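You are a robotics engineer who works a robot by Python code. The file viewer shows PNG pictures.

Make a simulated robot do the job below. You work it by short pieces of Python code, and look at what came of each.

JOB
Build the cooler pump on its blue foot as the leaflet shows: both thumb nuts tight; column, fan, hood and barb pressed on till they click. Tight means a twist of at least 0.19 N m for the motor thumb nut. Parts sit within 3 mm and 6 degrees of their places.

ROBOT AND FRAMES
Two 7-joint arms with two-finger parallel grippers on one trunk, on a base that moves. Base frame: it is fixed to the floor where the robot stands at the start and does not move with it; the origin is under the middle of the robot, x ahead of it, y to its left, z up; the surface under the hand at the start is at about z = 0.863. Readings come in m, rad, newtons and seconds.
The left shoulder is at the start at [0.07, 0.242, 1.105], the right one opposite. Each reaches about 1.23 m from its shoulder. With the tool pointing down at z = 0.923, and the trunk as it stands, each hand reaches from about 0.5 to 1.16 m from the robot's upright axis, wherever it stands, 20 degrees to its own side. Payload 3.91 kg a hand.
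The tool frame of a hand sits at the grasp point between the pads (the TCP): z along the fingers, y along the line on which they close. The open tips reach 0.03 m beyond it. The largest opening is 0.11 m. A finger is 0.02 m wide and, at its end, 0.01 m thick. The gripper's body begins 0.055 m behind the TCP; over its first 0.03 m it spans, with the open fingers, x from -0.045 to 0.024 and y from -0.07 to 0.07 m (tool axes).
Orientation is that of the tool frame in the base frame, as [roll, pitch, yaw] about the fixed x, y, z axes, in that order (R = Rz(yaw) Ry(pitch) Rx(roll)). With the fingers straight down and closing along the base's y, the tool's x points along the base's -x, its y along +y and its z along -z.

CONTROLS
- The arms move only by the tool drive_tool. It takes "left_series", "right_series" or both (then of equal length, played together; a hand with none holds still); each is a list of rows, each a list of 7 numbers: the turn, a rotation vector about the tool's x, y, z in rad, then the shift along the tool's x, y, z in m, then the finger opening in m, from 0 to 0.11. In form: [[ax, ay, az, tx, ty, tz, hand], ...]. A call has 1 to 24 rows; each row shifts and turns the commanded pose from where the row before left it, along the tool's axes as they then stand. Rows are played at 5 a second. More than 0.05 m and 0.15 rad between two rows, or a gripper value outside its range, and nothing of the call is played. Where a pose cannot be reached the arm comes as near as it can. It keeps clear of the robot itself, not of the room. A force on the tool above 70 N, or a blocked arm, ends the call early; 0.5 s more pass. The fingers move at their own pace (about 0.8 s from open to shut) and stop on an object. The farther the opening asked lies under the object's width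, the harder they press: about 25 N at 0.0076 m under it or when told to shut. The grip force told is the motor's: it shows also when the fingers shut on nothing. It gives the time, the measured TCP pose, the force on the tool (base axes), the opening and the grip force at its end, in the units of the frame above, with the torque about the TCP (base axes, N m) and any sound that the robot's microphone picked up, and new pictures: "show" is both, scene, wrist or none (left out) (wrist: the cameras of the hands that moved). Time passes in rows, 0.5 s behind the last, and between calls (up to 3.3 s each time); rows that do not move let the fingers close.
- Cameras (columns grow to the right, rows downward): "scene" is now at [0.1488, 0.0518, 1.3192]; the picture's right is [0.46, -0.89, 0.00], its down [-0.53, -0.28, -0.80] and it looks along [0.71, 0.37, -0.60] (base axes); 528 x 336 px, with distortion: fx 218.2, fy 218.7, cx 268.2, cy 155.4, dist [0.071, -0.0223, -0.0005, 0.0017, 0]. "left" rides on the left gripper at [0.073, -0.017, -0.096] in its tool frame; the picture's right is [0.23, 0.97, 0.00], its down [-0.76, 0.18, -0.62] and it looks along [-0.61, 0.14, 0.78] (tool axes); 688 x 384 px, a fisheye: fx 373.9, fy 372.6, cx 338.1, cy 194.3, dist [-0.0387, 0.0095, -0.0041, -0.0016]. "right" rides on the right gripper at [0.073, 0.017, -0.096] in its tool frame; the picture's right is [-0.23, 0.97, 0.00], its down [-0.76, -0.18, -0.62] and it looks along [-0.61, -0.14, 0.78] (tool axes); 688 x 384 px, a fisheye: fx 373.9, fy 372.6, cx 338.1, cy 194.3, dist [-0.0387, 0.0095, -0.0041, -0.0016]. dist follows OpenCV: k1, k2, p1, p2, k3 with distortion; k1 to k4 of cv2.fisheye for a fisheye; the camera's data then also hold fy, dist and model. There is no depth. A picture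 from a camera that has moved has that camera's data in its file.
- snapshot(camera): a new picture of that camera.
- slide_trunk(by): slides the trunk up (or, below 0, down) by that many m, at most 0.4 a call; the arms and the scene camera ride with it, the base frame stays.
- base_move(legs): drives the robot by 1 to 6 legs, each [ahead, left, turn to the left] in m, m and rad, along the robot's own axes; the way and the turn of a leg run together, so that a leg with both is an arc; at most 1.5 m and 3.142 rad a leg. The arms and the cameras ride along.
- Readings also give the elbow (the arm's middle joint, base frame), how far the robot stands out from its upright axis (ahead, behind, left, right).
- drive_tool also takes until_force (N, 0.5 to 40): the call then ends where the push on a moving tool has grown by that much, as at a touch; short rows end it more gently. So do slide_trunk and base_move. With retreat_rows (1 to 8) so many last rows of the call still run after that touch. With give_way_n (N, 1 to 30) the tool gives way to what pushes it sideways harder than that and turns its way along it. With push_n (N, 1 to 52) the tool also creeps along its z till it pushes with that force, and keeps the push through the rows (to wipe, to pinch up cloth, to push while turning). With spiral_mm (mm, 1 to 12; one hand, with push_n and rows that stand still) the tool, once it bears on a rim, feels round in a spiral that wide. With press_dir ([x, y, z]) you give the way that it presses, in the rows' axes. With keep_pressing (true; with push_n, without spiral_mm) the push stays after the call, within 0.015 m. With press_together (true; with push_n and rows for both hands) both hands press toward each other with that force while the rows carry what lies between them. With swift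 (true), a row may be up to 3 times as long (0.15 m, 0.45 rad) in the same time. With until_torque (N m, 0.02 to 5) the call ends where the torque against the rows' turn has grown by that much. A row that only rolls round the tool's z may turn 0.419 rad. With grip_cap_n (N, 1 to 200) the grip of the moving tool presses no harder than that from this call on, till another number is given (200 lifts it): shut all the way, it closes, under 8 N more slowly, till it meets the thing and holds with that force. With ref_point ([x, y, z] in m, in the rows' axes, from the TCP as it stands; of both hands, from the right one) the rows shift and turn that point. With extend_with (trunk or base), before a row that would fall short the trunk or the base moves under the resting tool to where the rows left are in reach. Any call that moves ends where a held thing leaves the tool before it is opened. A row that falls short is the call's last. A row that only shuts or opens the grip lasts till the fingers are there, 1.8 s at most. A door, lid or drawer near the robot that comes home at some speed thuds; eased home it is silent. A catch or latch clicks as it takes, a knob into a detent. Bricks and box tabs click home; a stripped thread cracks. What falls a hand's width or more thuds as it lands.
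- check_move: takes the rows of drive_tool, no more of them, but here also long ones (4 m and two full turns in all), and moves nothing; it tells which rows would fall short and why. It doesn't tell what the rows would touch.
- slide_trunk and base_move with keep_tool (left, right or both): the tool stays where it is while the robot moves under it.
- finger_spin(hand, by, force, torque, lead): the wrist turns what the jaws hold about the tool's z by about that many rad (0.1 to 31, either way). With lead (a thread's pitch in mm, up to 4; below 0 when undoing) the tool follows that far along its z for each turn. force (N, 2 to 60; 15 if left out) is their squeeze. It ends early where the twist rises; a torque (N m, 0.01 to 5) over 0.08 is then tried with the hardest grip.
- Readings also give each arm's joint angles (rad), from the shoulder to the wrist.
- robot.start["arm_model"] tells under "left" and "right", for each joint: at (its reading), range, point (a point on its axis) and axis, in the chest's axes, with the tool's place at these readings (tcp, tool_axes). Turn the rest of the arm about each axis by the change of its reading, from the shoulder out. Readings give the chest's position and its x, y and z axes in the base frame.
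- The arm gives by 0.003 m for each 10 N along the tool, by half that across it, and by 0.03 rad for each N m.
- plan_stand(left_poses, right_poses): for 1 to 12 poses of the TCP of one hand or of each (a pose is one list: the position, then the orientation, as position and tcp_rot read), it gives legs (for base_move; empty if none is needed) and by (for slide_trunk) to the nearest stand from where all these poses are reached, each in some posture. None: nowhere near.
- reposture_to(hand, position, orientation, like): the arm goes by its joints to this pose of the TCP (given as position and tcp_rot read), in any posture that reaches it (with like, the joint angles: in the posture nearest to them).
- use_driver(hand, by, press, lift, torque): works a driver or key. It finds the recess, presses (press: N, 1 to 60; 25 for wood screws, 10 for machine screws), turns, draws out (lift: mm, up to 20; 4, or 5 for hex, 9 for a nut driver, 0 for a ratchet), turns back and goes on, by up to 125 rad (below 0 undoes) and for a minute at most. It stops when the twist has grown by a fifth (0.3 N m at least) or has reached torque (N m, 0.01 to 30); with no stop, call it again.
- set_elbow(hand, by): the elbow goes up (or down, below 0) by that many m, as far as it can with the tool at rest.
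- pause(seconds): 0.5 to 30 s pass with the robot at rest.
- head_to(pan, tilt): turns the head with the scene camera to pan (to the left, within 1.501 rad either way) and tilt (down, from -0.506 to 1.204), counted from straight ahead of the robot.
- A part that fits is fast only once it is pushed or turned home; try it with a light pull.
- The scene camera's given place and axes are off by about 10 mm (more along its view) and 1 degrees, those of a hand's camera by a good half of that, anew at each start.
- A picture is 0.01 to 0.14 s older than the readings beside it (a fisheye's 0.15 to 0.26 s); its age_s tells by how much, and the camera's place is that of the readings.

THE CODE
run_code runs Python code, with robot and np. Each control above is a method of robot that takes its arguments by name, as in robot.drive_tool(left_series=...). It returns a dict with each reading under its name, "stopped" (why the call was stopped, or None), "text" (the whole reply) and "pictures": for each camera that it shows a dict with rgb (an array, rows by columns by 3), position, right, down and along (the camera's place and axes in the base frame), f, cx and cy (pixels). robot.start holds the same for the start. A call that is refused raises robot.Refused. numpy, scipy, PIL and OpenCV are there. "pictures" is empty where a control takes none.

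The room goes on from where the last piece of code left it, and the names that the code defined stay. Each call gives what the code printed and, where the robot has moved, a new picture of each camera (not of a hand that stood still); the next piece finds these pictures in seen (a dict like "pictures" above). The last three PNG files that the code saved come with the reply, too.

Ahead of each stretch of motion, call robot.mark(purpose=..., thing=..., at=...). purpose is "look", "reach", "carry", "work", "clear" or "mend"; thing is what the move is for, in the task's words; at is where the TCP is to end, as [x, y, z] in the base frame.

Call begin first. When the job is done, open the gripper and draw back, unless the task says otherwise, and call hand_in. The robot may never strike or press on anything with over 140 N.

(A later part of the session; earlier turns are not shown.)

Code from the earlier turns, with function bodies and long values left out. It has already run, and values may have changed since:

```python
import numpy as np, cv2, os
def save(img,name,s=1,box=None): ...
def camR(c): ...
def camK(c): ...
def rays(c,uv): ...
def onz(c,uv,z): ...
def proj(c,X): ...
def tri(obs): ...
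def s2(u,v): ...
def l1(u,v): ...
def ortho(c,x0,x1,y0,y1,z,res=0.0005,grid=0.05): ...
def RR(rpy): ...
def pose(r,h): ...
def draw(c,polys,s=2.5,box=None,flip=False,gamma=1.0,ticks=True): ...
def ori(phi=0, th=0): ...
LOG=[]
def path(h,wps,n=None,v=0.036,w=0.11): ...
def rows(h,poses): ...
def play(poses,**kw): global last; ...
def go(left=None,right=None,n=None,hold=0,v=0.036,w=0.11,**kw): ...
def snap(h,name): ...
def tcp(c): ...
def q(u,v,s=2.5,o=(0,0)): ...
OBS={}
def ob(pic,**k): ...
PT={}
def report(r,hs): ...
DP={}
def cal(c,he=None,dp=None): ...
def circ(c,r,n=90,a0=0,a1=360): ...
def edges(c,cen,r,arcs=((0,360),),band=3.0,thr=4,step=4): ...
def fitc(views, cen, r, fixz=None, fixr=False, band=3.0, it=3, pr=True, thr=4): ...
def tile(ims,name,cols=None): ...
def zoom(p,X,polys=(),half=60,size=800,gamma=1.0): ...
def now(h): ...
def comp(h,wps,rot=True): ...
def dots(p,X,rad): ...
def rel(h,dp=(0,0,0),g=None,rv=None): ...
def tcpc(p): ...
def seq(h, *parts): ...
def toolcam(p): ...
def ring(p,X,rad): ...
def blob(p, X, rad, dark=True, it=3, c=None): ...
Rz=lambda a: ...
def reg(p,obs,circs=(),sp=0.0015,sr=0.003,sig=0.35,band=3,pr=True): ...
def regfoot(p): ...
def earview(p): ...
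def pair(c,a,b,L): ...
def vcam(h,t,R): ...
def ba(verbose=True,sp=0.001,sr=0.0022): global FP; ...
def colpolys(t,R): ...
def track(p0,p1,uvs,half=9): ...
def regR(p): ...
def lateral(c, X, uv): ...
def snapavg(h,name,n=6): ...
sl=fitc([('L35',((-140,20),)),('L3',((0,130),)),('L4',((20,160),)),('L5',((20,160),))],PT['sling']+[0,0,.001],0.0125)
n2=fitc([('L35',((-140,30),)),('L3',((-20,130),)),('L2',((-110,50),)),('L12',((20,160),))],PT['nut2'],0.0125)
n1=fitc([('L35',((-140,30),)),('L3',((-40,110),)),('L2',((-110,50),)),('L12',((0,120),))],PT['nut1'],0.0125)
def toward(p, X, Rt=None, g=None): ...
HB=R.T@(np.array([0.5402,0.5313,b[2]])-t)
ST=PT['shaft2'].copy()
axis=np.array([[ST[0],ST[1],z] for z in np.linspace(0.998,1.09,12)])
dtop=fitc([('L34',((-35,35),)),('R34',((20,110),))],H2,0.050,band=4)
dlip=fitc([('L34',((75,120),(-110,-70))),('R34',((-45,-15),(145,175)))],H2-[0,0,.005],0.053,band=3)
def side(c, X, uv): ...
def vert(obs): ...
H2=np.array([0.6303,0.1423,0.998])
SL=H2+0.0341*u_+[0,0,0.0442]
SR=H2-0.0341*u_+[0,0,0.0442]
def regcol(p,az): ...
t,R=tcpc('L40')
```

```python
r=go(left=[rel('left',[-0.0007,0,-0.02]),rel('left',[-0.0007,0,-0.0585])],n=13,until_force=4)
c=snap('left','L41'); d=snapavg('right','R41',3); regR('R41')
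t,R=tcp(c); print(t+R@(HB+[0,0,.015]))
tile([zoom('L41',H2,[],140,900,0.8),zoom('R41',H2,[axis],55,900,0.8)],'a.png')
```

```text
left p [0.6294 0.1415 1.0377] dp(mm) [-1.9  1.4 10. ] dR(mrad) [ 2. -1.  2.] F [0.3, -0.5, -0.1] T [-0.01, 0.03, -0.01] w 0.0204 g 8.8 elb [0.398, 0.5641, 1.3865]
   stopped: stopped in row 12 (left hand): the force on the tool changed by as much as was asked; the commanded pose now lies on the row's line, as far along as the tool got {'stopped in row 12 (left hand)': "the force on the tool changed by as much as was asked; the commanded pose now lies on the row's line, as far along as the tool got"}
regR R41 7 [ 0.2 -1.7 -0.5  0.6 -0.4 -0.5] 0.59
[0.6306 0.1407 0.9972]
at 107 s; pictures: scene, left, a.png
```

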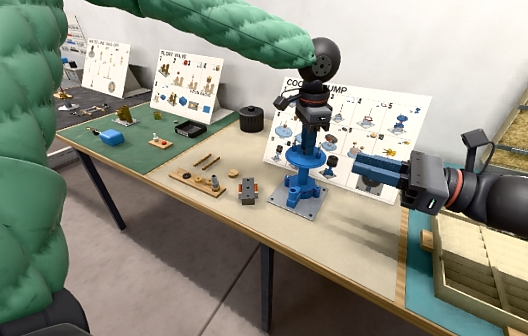

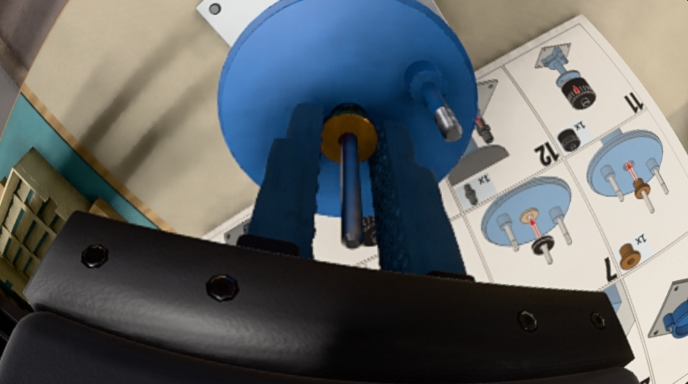

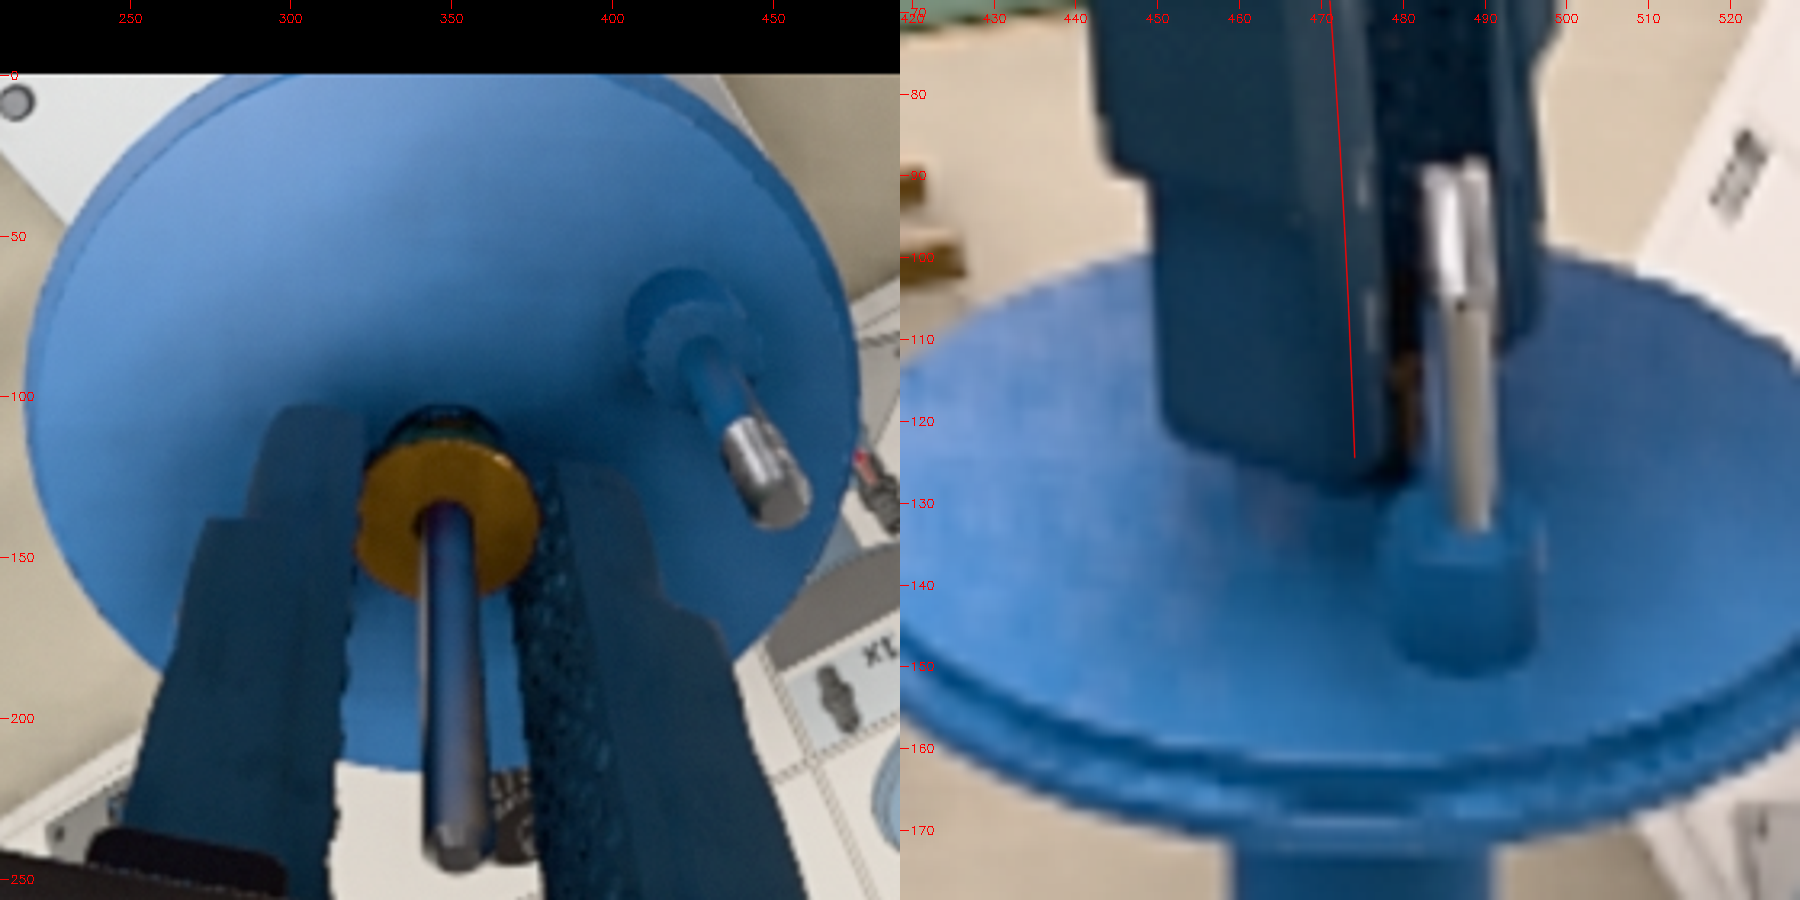

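```python
def regdisc(p,az,extra=()):
    reg(p,list(extra),[(dlip[:3],dlip[3],((az-100,az-45),(az+45,az+75))),(dtop[:3],dtop[3],((az+120,az+135),(az-135,az-125),(az+172,az+178),(az-176,az-170)))],sr=0.002,band=6)
regdisc('L41',140); t,R=tcpc('L41'); hb=t+R@(HB+[0,0,.015]); print(hb)
print(fitc([('L41',((100,190),(-10,20),(-100,-70)))],t+R@HB,0.0107))
dp=np.r_[H2[:2]-hb[:2],0]; print(dp); assert np.linalg.norm(dp)<0.0025
r=play(seq('left',('m',[rel('left',dp)],2),('m',[rel('left',dp+[0,0,-0.0105])],6)),until_force=5)
c=snap('left','L42'); d=snapavg('right','R42',3); regR('R42')
regdisc('L42',140); t,R=tcpc('L42'); print(t,t+R@(HB+[0,0,.015]))
tile([zoom('L42',H2,[circ(dlip[:3],dlip[3])],140,900,0.8),zoom('R42',H2,[axis],55,900,0.8)],'a.png')
```

```text
reg L41 [-0.3  1.1  0.  -0.2  0.3  0.1] [] [22, 7] 0.1
[0.6303 0.1418 0.9972]
['L41'] [ 631.08  141.16 1012.2    10.97] n [39] med 0.05
[0.6311 0.1412 1.0122 0.011 ]
[-0.      0.0005  0.    ]
left p [0.6315 0.1427 1.0356] dp(mm) [2.1 0.7 8.4] dR(mrad) [0. 0. 0.] F [0.4, -0.7, 0.6] T [-0.02, -0.02, -0.04] w 0.0204 g 9.4 elb [0.3998, 0.567, 1.3846]
   stopped: stopped in row 6 (left hand): the force on the tool changed by as much as was asked; the commanded pose now lies on the row's line, as far along as the tool got {'stopped in row 6 (left hand)': "the force on the tool changed by as much as was asked; the commanded pose now lies on the row's line, as far along as the tool got"}
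regR R42 7 [ 0.1 -1.7 -0.5  0.6 -0.1 -0.8] 0.54
reg L42 [-0.8  1.8  0.1 -0.1  0.5  0.1] [] [22, 7] 0.08
[0.6304 0.1419 1.0361] [0.6298 0.1428 0.9947]
at 109 s; pictures: scene, a.png
```

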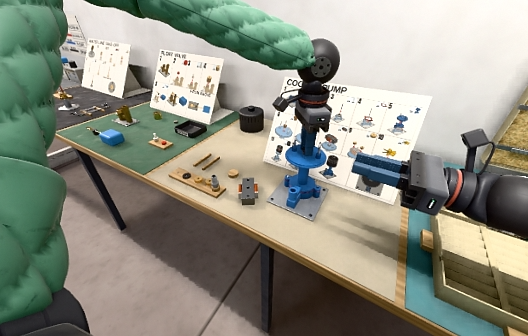

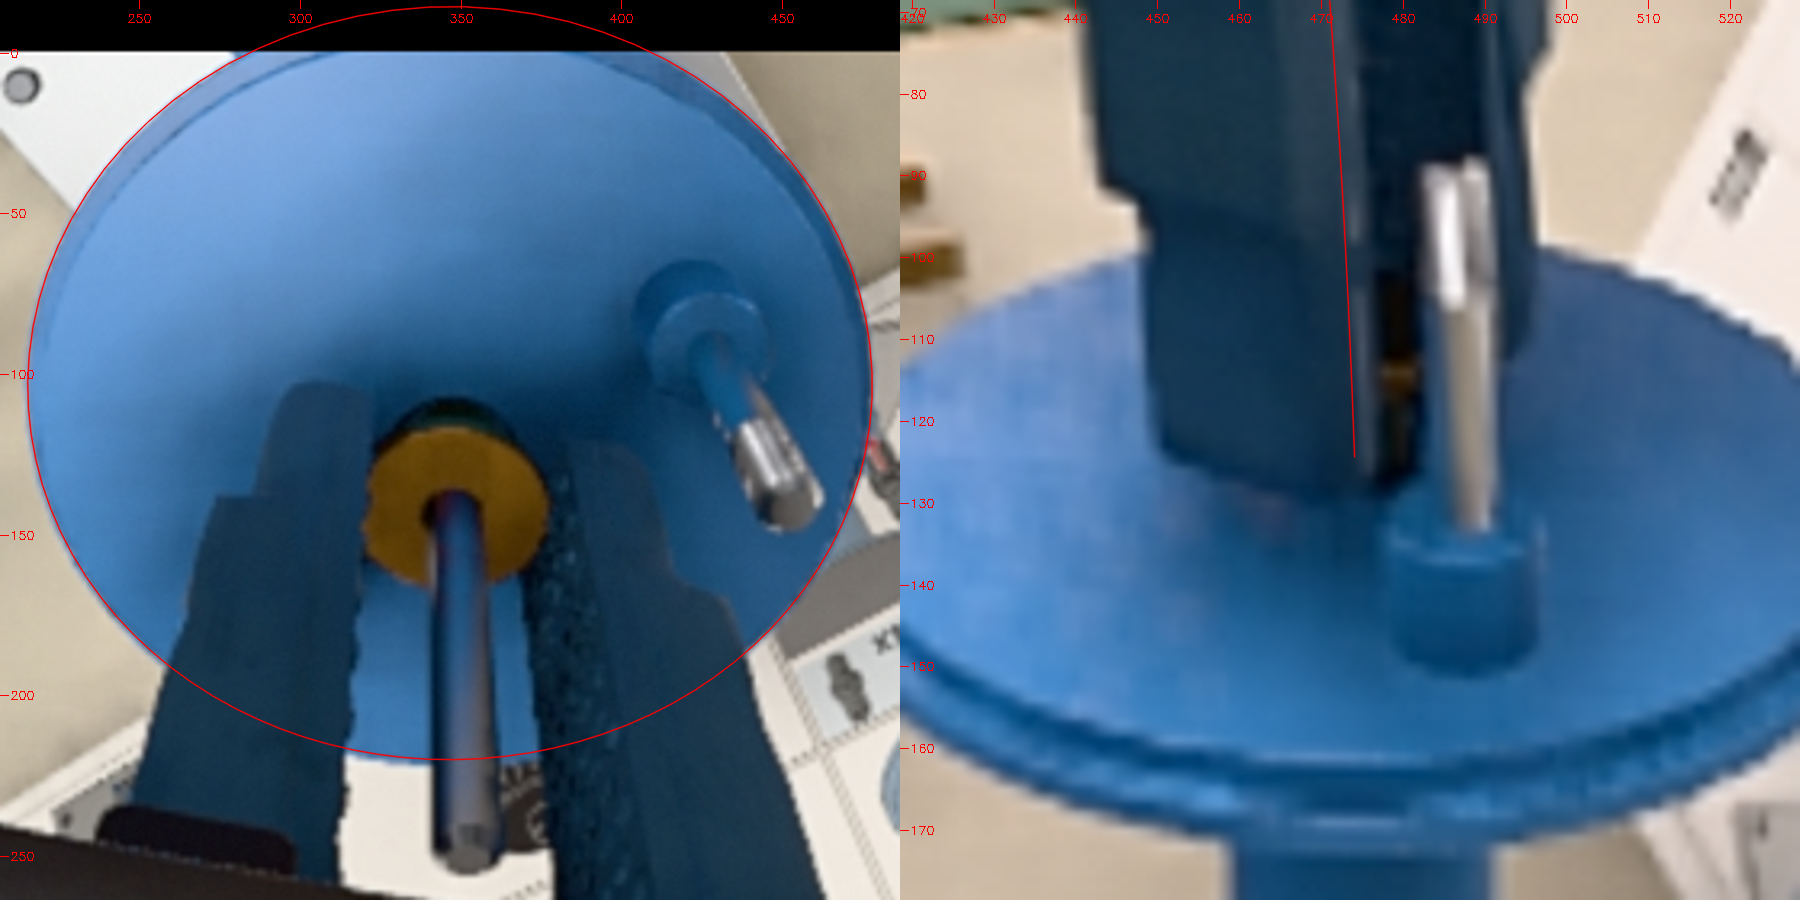

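```python
for p in('L41','L42'):
    reg(p,[('pl_NR',blob(p,PT['pl_NR'],0.0042))],[(dlip[:3],dlip[3],((40,95),(185,215))),(dtop[:3],dtop[3],((255,272),(5,20),(310,325)))],sr=0.002,band=4)
    for z in(1.011,1.013,1.015):
        fitc([(p,((100,190),(-10,20),(-100,-70)))],[0.6305,0.142,z],0.0107,band=4)
    print('shaft top',onz(cal(p),{'L41':(352,242),'L42':(352,249.5)}[p],1.065),'stud',onz(cal(p),{'L41':(451.5,132),'L42':(452.5,139.5)}[p],SL[2]),SL)
print('shaft top L34',onz(cal('L34'),OBS['shaft2']['L34'],1.065),onz(cal('L34'),OBS['sL']['L34'],SL[2]))
tile([zoom('L41',H2,[circ(H2,0.0075)],45,900,0.45),zoom('L42',H2,[circ(H2,0.0075)],45,900,0.45)],'a.png')
```

```text
reg L41 [-0.6  0.7  0.   2.8 -2.2 -1. ] [ 1.2 -0.2] [22, 8] 0.11
['L41'] [ 631.6   140.65 1011.     11.07] n [39] med 0.05
['L41'] [ 630.7   141.38 1013.     10.89] n [39] med 0.04
['L41'] [ 629.8   142.11 1015.     10.71] n [39] med 0.04
shaft top [0.6305 0.1418 1.065 ] stud [0.6344 0.1758 1.0422] [0.634  0.1762 1.0422]
reg L42 [-1.   1.3  0.2  3.9 -1.6 -1.4] [ 1.3 -0.3] [22, 8] 0.12
['L42'] [ 631.05  141.43 1011.     10.94] n [39] med 0.15
['L42'] [ 630.13  142.18 1013.     10.75] n [39] med 0.15
['L42'] [ 629.21  142.94 1015.     10.56] n [39] med 0.15
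shaft top [0.6301 0.1427 1.065 ] stud [0.6345 0.1761 1.0422] [0.634  0.1762 1.0422]
shaft top L34 [0.6306 0.1422 1.065 ] [0.6342 0.1755 1.0422]
at 109 s; pictures: a.png
```

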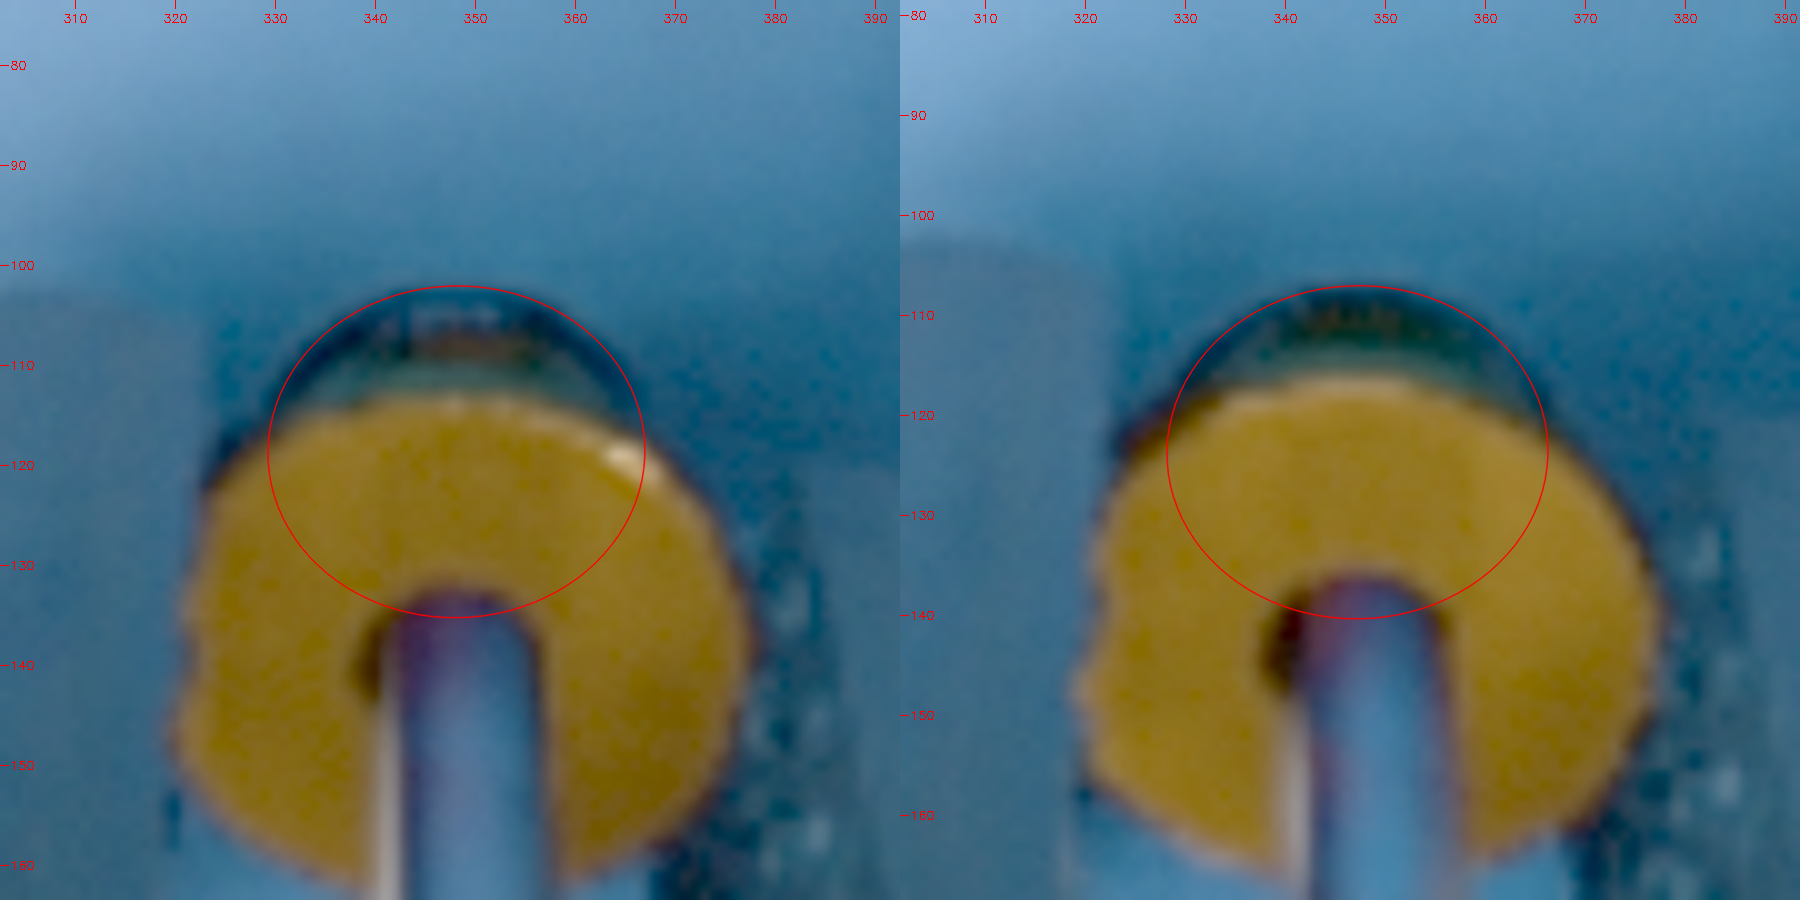

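```python
r=play(seq('left',('g',0.029),('h',2)))
c=snap('left','L43'); d=snapavg('right','R43',3); regR('R43')
regdisc('L43',140); t,R=tcpc('L43'); print(t)
tile([zoom('L43',H2,[circ(H2+[0,0,.003],0.0107)],70,900,0.6),zoom('R43',H2,[axis],45,900,0.7)],'a.png')
```

```text
left p [0.6304 0.1418 1.0347] dp(mm) [-1.1 -0.9 -0.9] dR(mrad) [2. 1. 0.] F [-0.7, 0.2, -0.6] T [0.0, 0.02, 0.01] w 0.0284 g 0.0 elb [0.3998, 0.5664, 1.3859]
   stopped: None {'left_mean force': [-0.06, -0.07, 0.14], 'right_mean force': [-0.28, -0.3, 0.03]}
regR R43 7 [ 0.2 -1.5 -0.3  0.5  0.2 -0.7] 0.24
reg L43 [ 1.   1.7 -0.7 -0.1 -0.1  0.2] [] [22, 4] 0.06
[0.631  0.1419 1.0366]
at 110 s; pictures: scene, left, a.png
```

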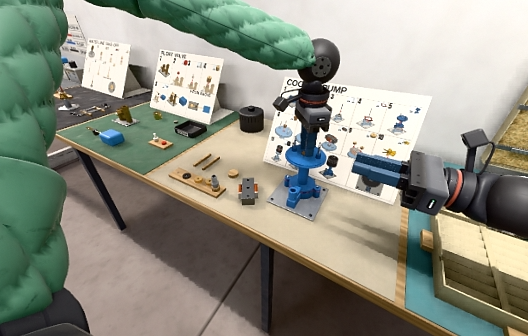

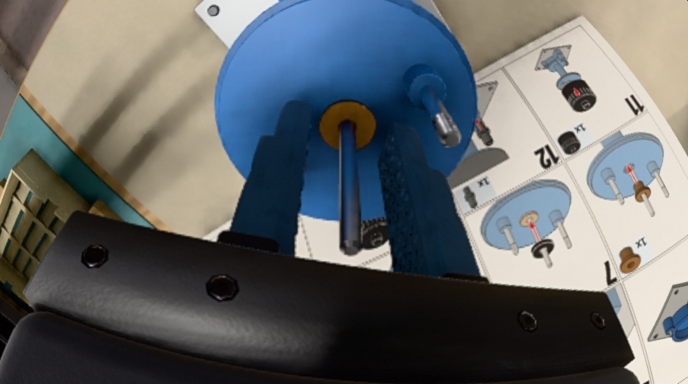

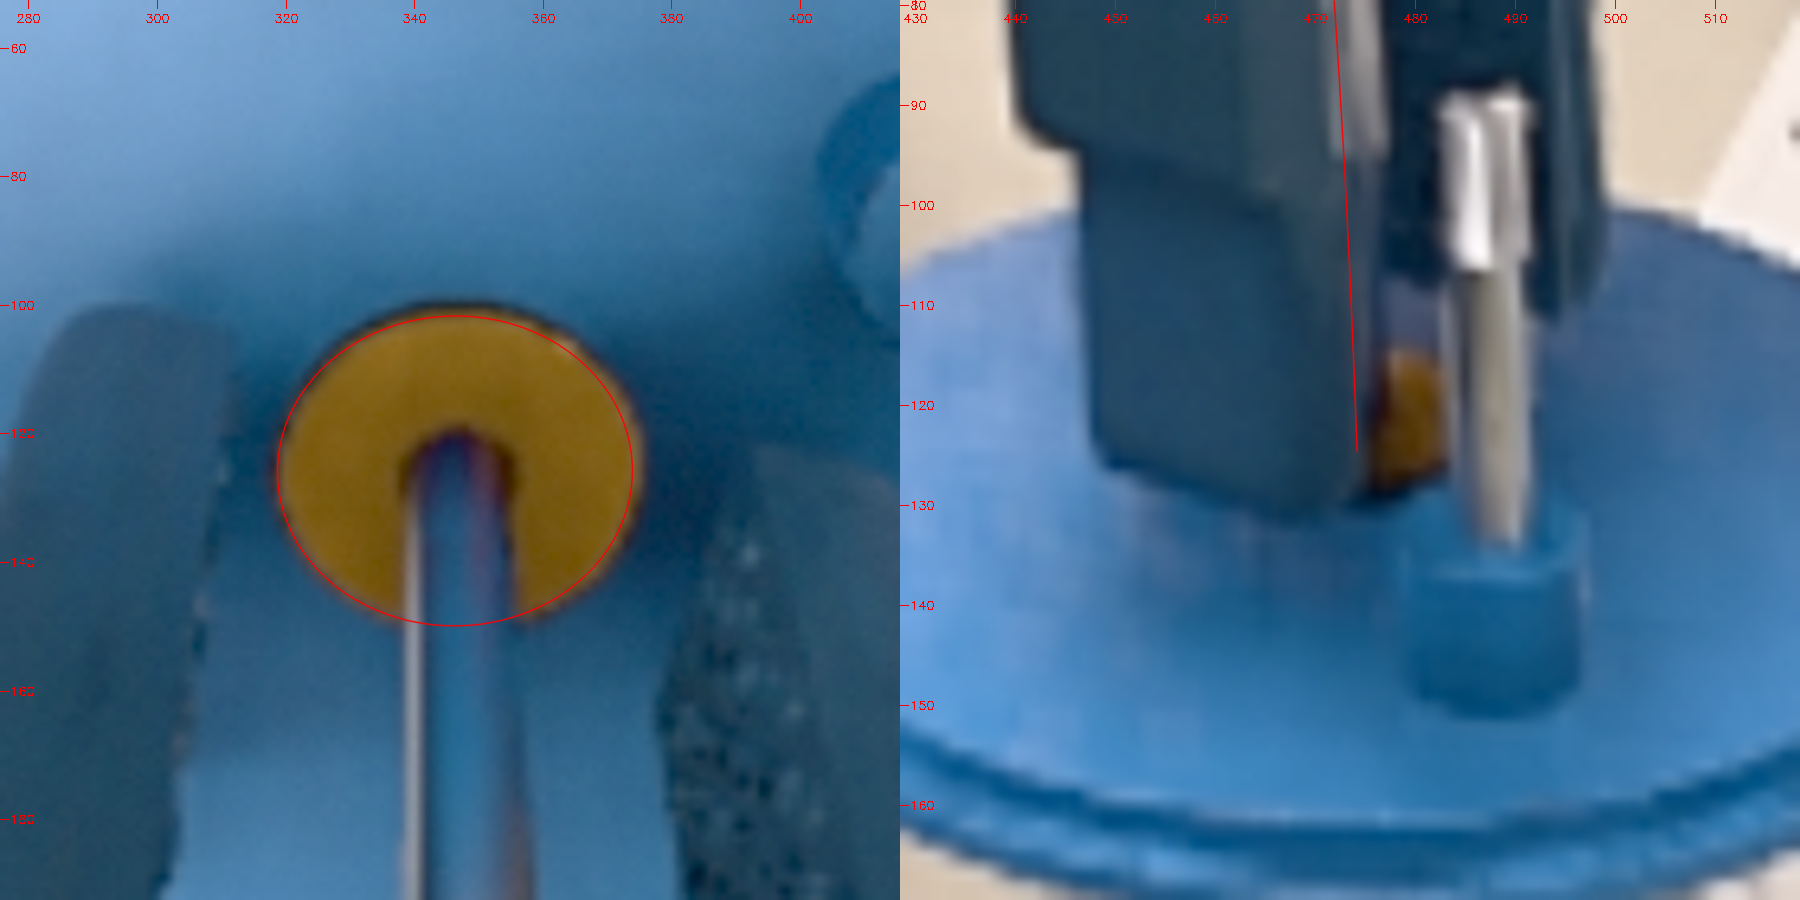

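```python
robot.mark(purpose='reach',thing='black washer',at=[0.5375,0.4928,0.905])
RB=ori(-55,0); t,R=now('left')
W=comp('left',[(t+[0,0,0.06],RB,0.034),(t+[-0.005,0.02,0.085],RB,0.036),([0.545,0.46,1.01],RB,0.04),([0.5375,0.4928,0.925],RB,0.04)])
tx=robot.check_move(left_series=rows('left',path('left',W)))['text']; print(tx); assert 'every row' in tx
r=go(left=W,hold=2)
c=snap('left','L44'); d=snapavg('right','R44',3); regR('R44')
save(draw(cal(c),[circ(sl[:3],sl[3]),n1[:3],n2[:3],PT['barb']]),'l.png'); save(zoom('R44',H2+[0,0,.03],[circ(H2+[0,0,.003],0.0107),ST],55,900,0.8),'r.png')
```

```text
every row is in reach
left p [0.5389 0.496  0.9241] dp(mm) [-0.1  0.7  0.8] dR(mrad) [ 4.  1. -5.] F [0.4, 0.5, -0.2] T [0.02, 0.02, 0.04] w 0.0404 g 0.1 elb [0.1225, 0.781, 1.1287]
   stopped: None {'left_mean force': [0.08, 0.12, 0.13], 'right_mean force': [0.04, -0.16, -0.04]}
regR R44 4 [-0.   0.7 -0.2 -0.5  0.3 -1.1] 0.59
at 114 s; pictures: scene, right, left, l.png, r.png
```

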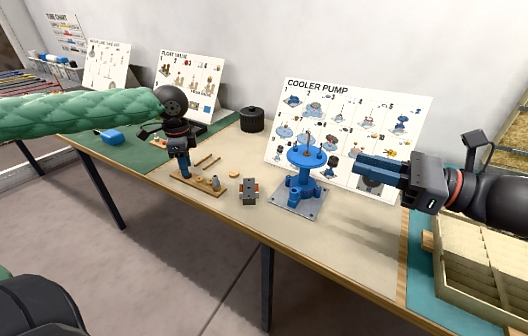

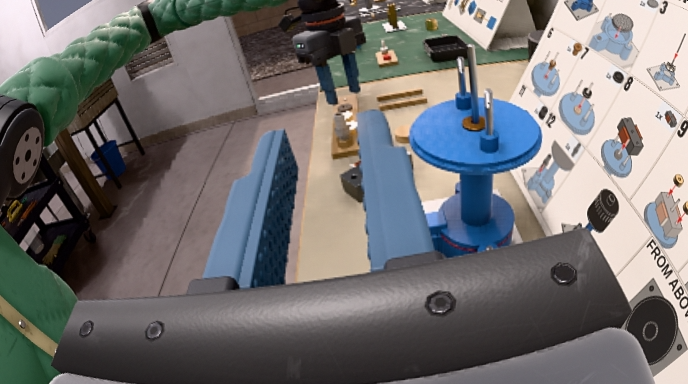

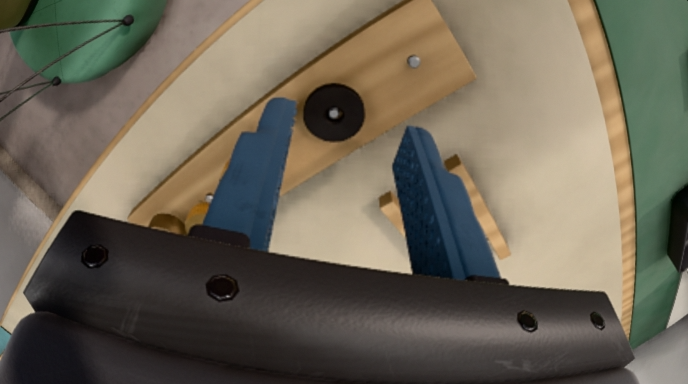

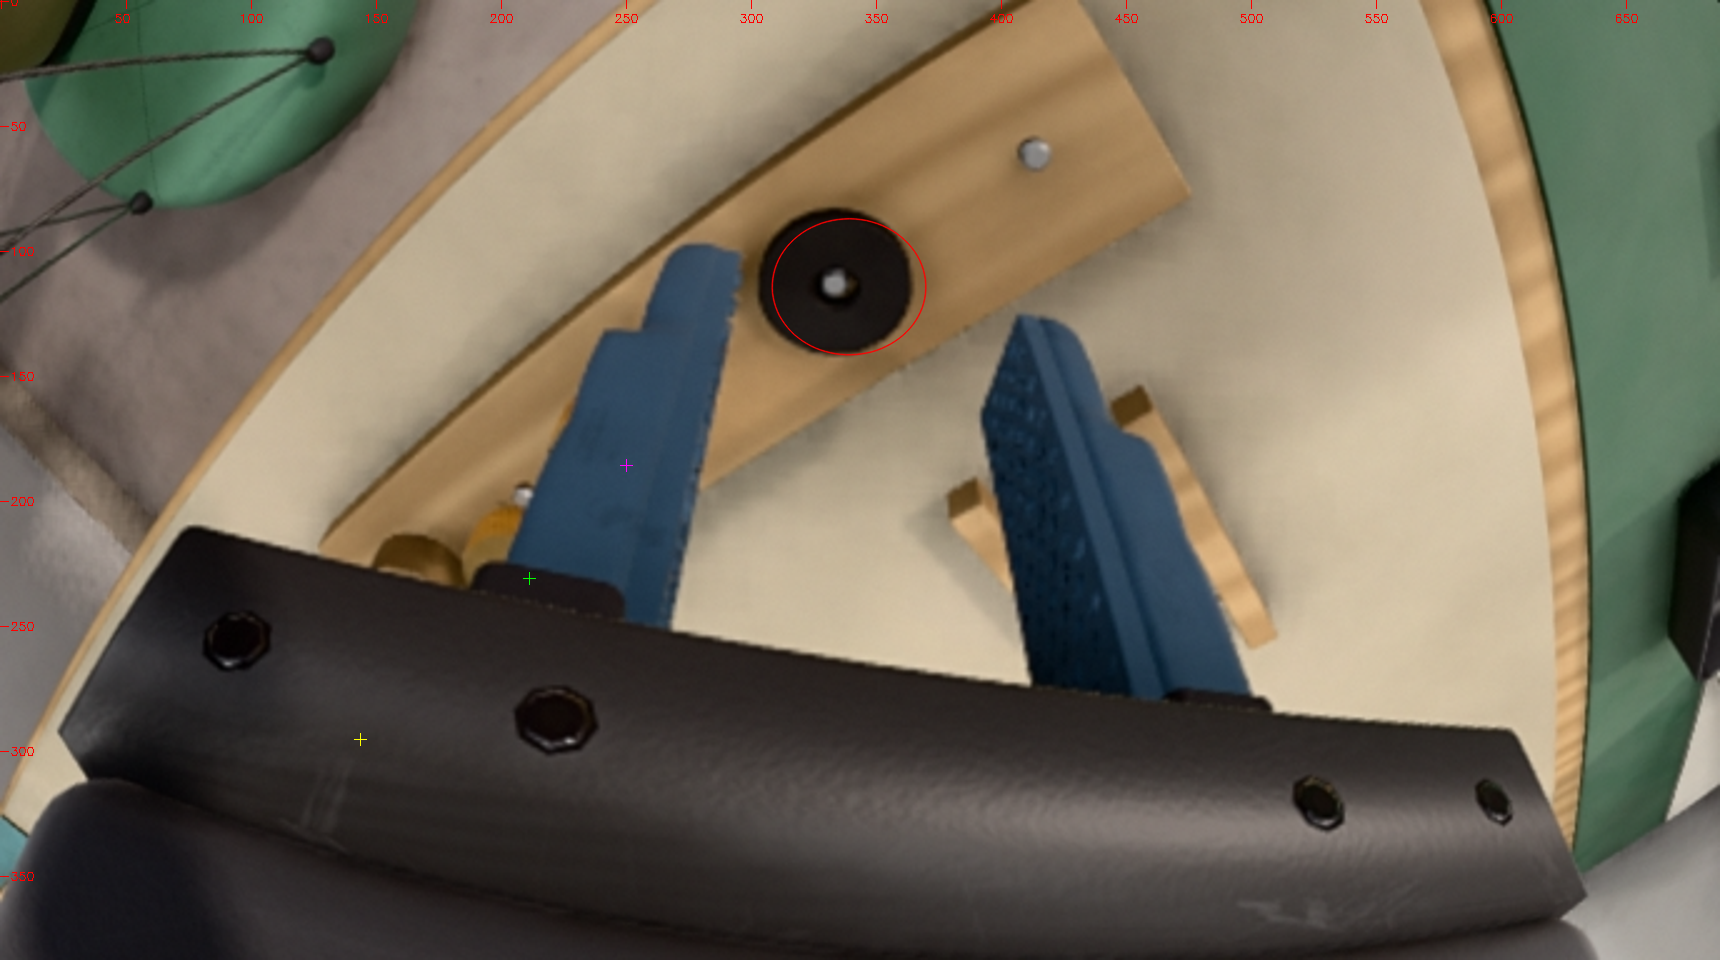

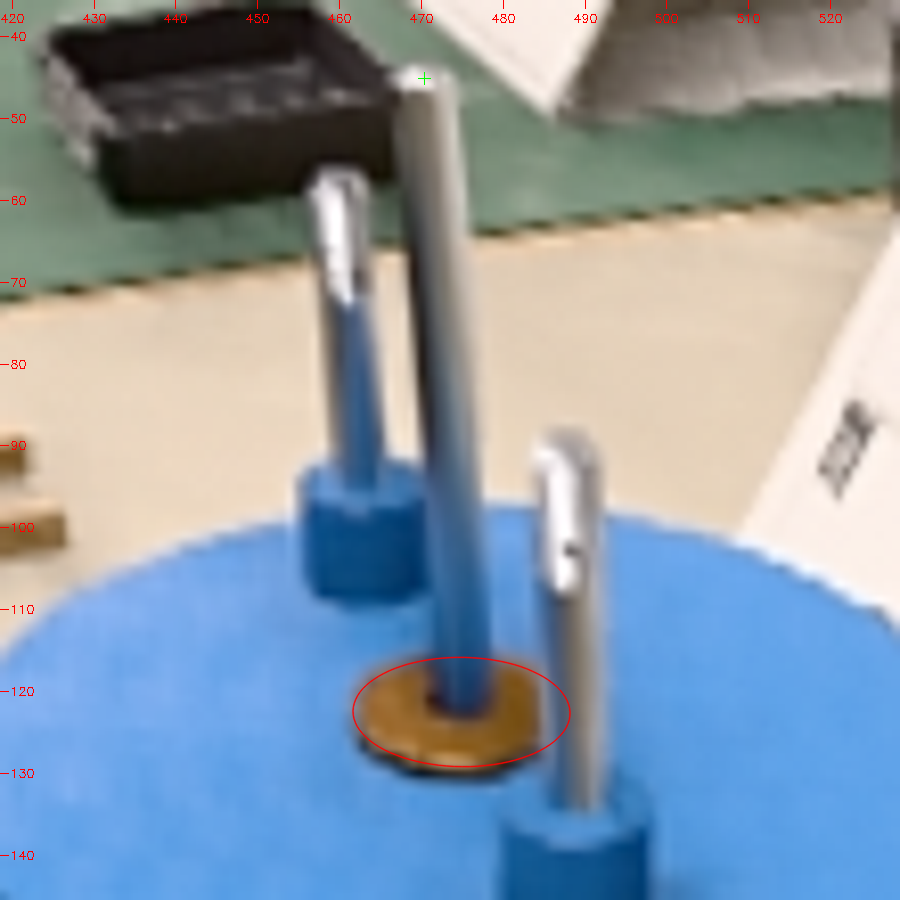

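```python
reg('L44',[('sling',q(834,284)),('bd_c',q(1193,195))],[(sl[:3],sl[3],((-135,55),))])
print(tcpc('L44')[0])
r=play(seq('left',('m',[toward('L44',[sl[0],sl[1],0.9043],RB,0.036)],4),('h',1),('g',0.014),('h',1)),grip_cap_n=14)
c=snap('left','L45'); t,R=tcp(c); print(t)
for z in(-0.026,-0.028,-0.03): b=fitc([('L45',((-110,45),))],t+[0,0,z],0.0128,band=6)
save(zoom('L45',b[:3],[circ(b[:3],b[3])],70,900,0.6),'l.png')
```

```text
reg L44 [ 1.6  1.4 -0.8 -0.8 -0.1  5. ] [ 0.2 -0.1 -0.2 -0.3] [48] 0.05
[0.5413 0.4964 0.923 ]
left p [0.5351 0.4916 0.9047] dp(mm) [-0.1 -0.1  0. ] dR(mrad) [ 6. -5. -7.] F [2.2, 1.0, 0.2] T [0.04, -0.09, 0.0] w 0.0244 g 11.9 elb [0.1251, 0.7808, 1.1242]
   stopped: None {'left_mean force': [0.35, 0.44, 0.3], 'right_mean force': [-0.16, 0.13, 0.28]}
[0.5352 0.4897 0.906 ]
['L45'] [533.13 492.03 879.97  12.46] n [39] med 0.06
['L45'] [534.   491.33 877.97  12.67] n [39] med 0.06
['L45'] [534.87 490.63 875.97  12.88] n [39] med 0.06
at 117 s; pictures: scene, left, l.png
```

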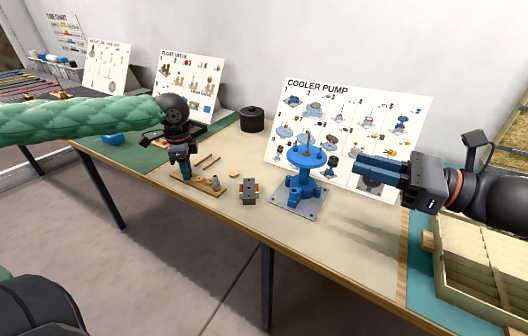

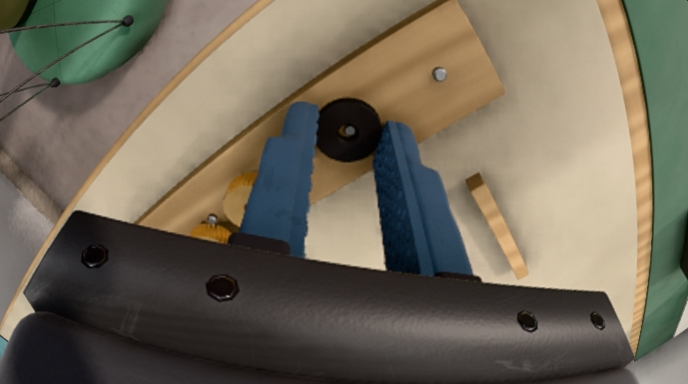

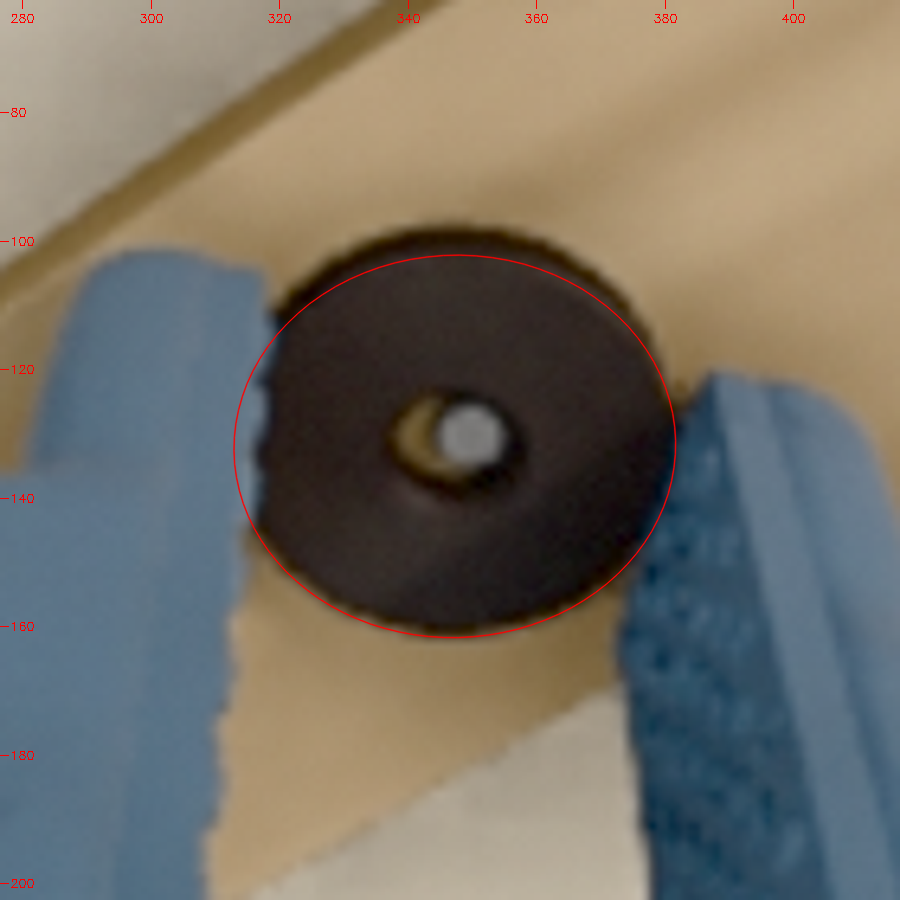

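```python
HB=R.T@(np.array([0.53444,0.49098,0.87697])-t); print(HB)
ST=np.array([0.6304,0.1423,1.065]); RS=R
robot.mark(purpose='carry',thing='black washer',at=[0.6304,0.1423,1.035])
pT=ST+[0,0,0.009]-RS@HB
W=comp('left',[(t+[0,0,0.03],None,None),([0.59,0.31,1.10],None,None),([0.622,0.18,1.128],None,None),(pT+[0,0,0.014],None,None),(pT,None,None)])
r=play(seq('left',('m',W[:-1],None,0.03),('m',W[-1:],3),('h',1)))
c=snap('left','L46'); d=snapavg('right','R46',3); regR('R46')
regcol('L46',140); t,R=tcpc('L46'); print(t+R@HB)
tile([zoom('L46',ST,[ST,SL,SR,[t+R@(HB+[0,0,z]) for z in np.linspace(0,.08,9)]],110,900,0.8),zoom('R46',ST,[axis,circ(t+R@HB,0.0128)],45,900,0.6)],'a.png')
```

```text
[ 0.0015 -0.0001  0.029 ]
left p [0.6288 0.1424 1.1021] dp(mm) [-2.4 -0.7  0.4] dR(mrad) [ 5. -4. -7.] F [-0.8, -0.2, -0.2] T [0.02, -0.01, -0.01] w 0.0243 g 11.9 elb [0.3799, 0.5714, 1.4112]
regR R46 7 [ 0.1 -1.4 -0.2  0.4 -0.1 -0.5] 0.34
reg L46 [ 0.2  0.7 -0.2  0.4 -0.   0.1] [] [20, 7, 0] 0.11
[0.6291 0.1423 1.0736]
at 121 s; pictures: scene, right, left, a.png
```

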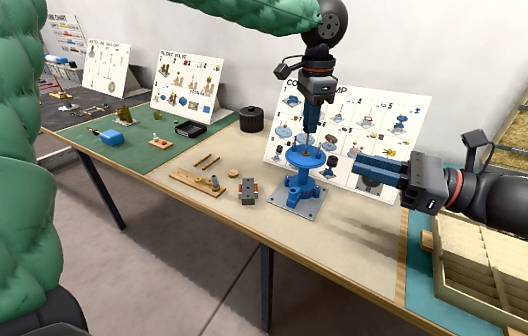

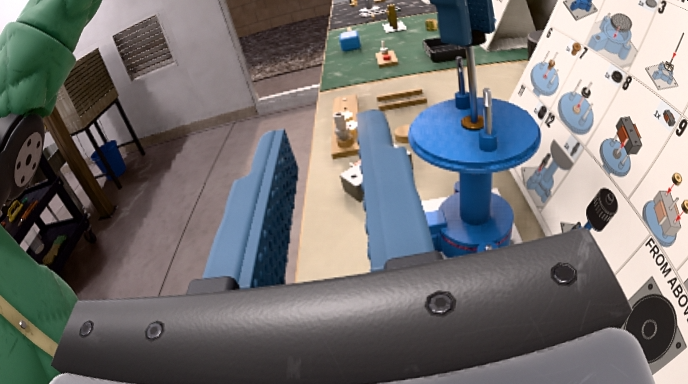

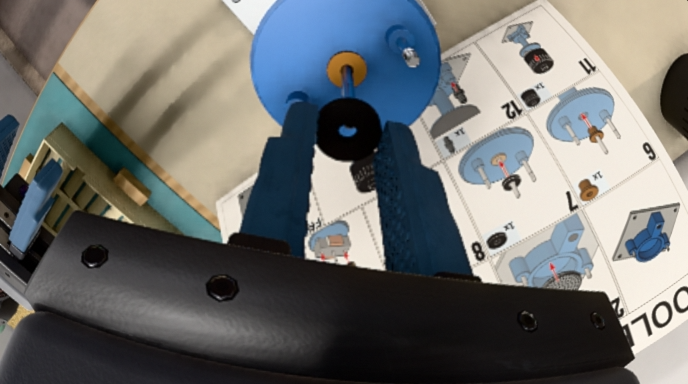

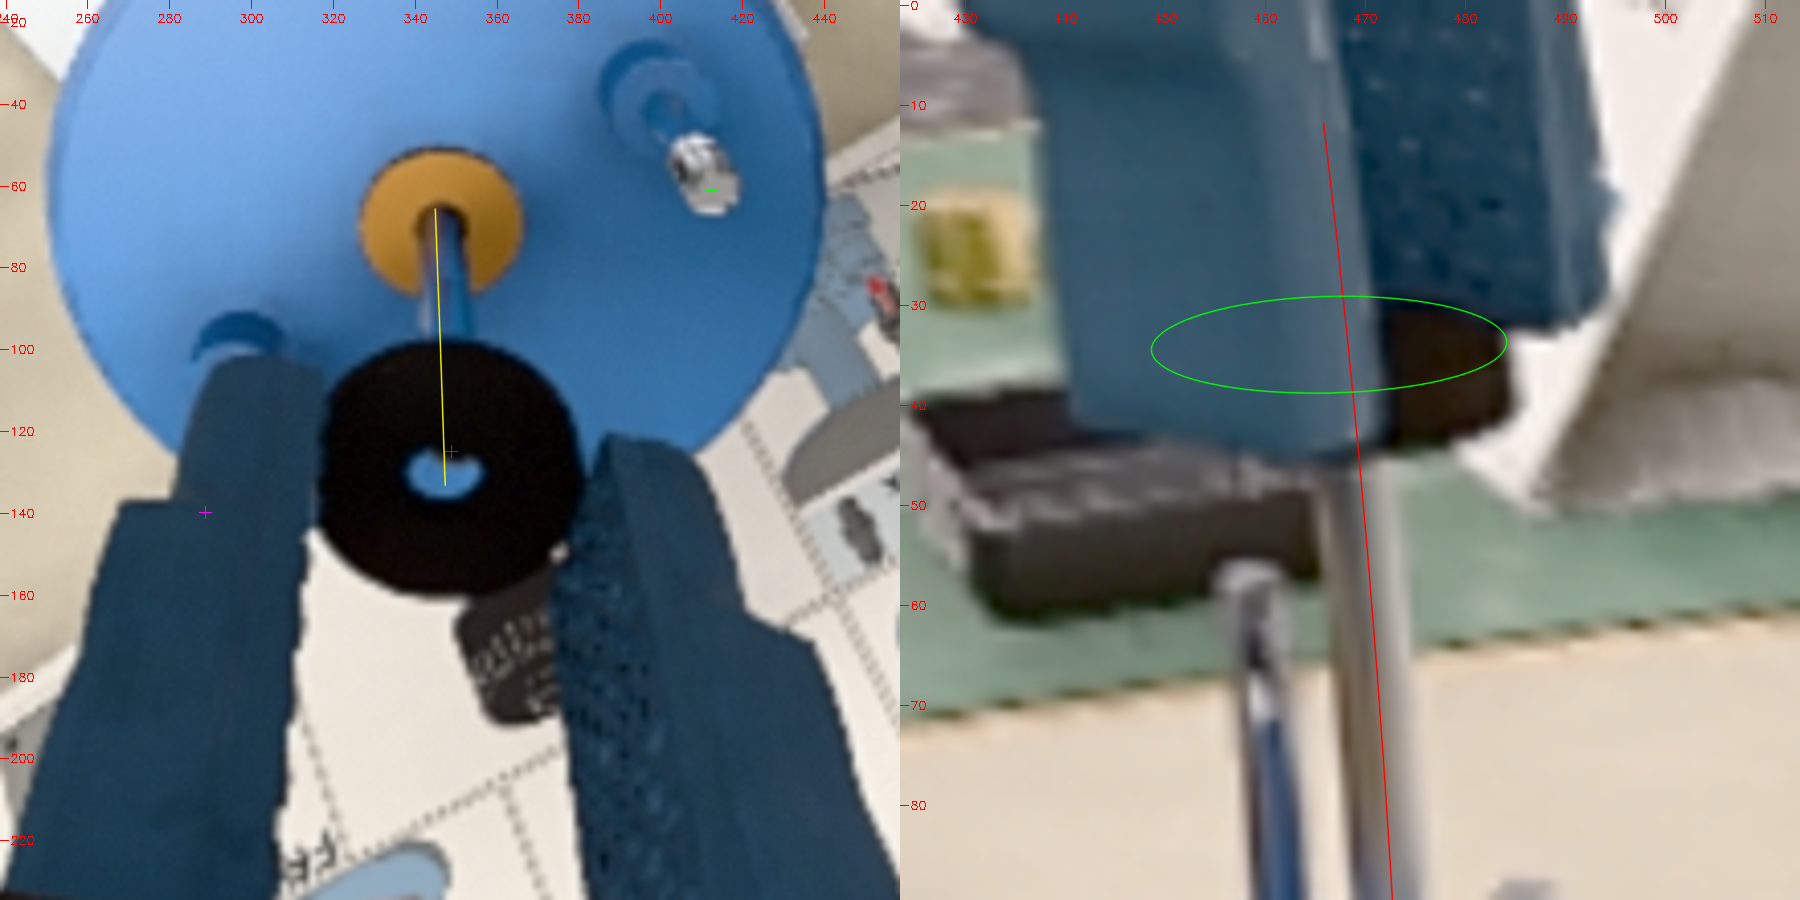

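```python
r=play(seq('left',('m',[rel('left',[0.0012,0,-0.002]),rel('left',[0.0012,0,-0.012])],5),('m',[rel('left',[0.0010,0,-0.068])],12)),until_force=4)
c=snap('left','L47'); d=snapavg('right','R47',3); regR('R47')
t,R=tcp(c); print(t+R@HB)
tile([zoom('L47',t+R@HB,[],110,900,0.7),zoom('R47',t+R@HB,[axis],45,900,0.6)],'a.png')
```

```text
left p [0.6316 0.144  1.0345] dp(mm) [-0.6  0.9  0.8] dR(mrad) [ 5. -4. -7.] F [0.3, 0.5, 1.3] T [0.02, -0.01, -0.01] w 0.0243 g 11.9 elb [0.4021, 0.5615, 1.3877]
   stopped: stopped in row 17 (left hand): the force on the tool changed by as much as was asked; the commanded pose now lies on the row's line, as far along as the tool got {'stopped in row 17 (left hand)': "the force on the tool changed by as much as was asked; the commanded pose now lies on the row's line, as far along as the tool got"}
regR R47 7 [ 0.2 -1.5 -0.5  0.6 -0.2 -0.6] 0.4
[0.6309 0.1434 1.0071]
at 126 s; pictures: scene, left, a.png
```

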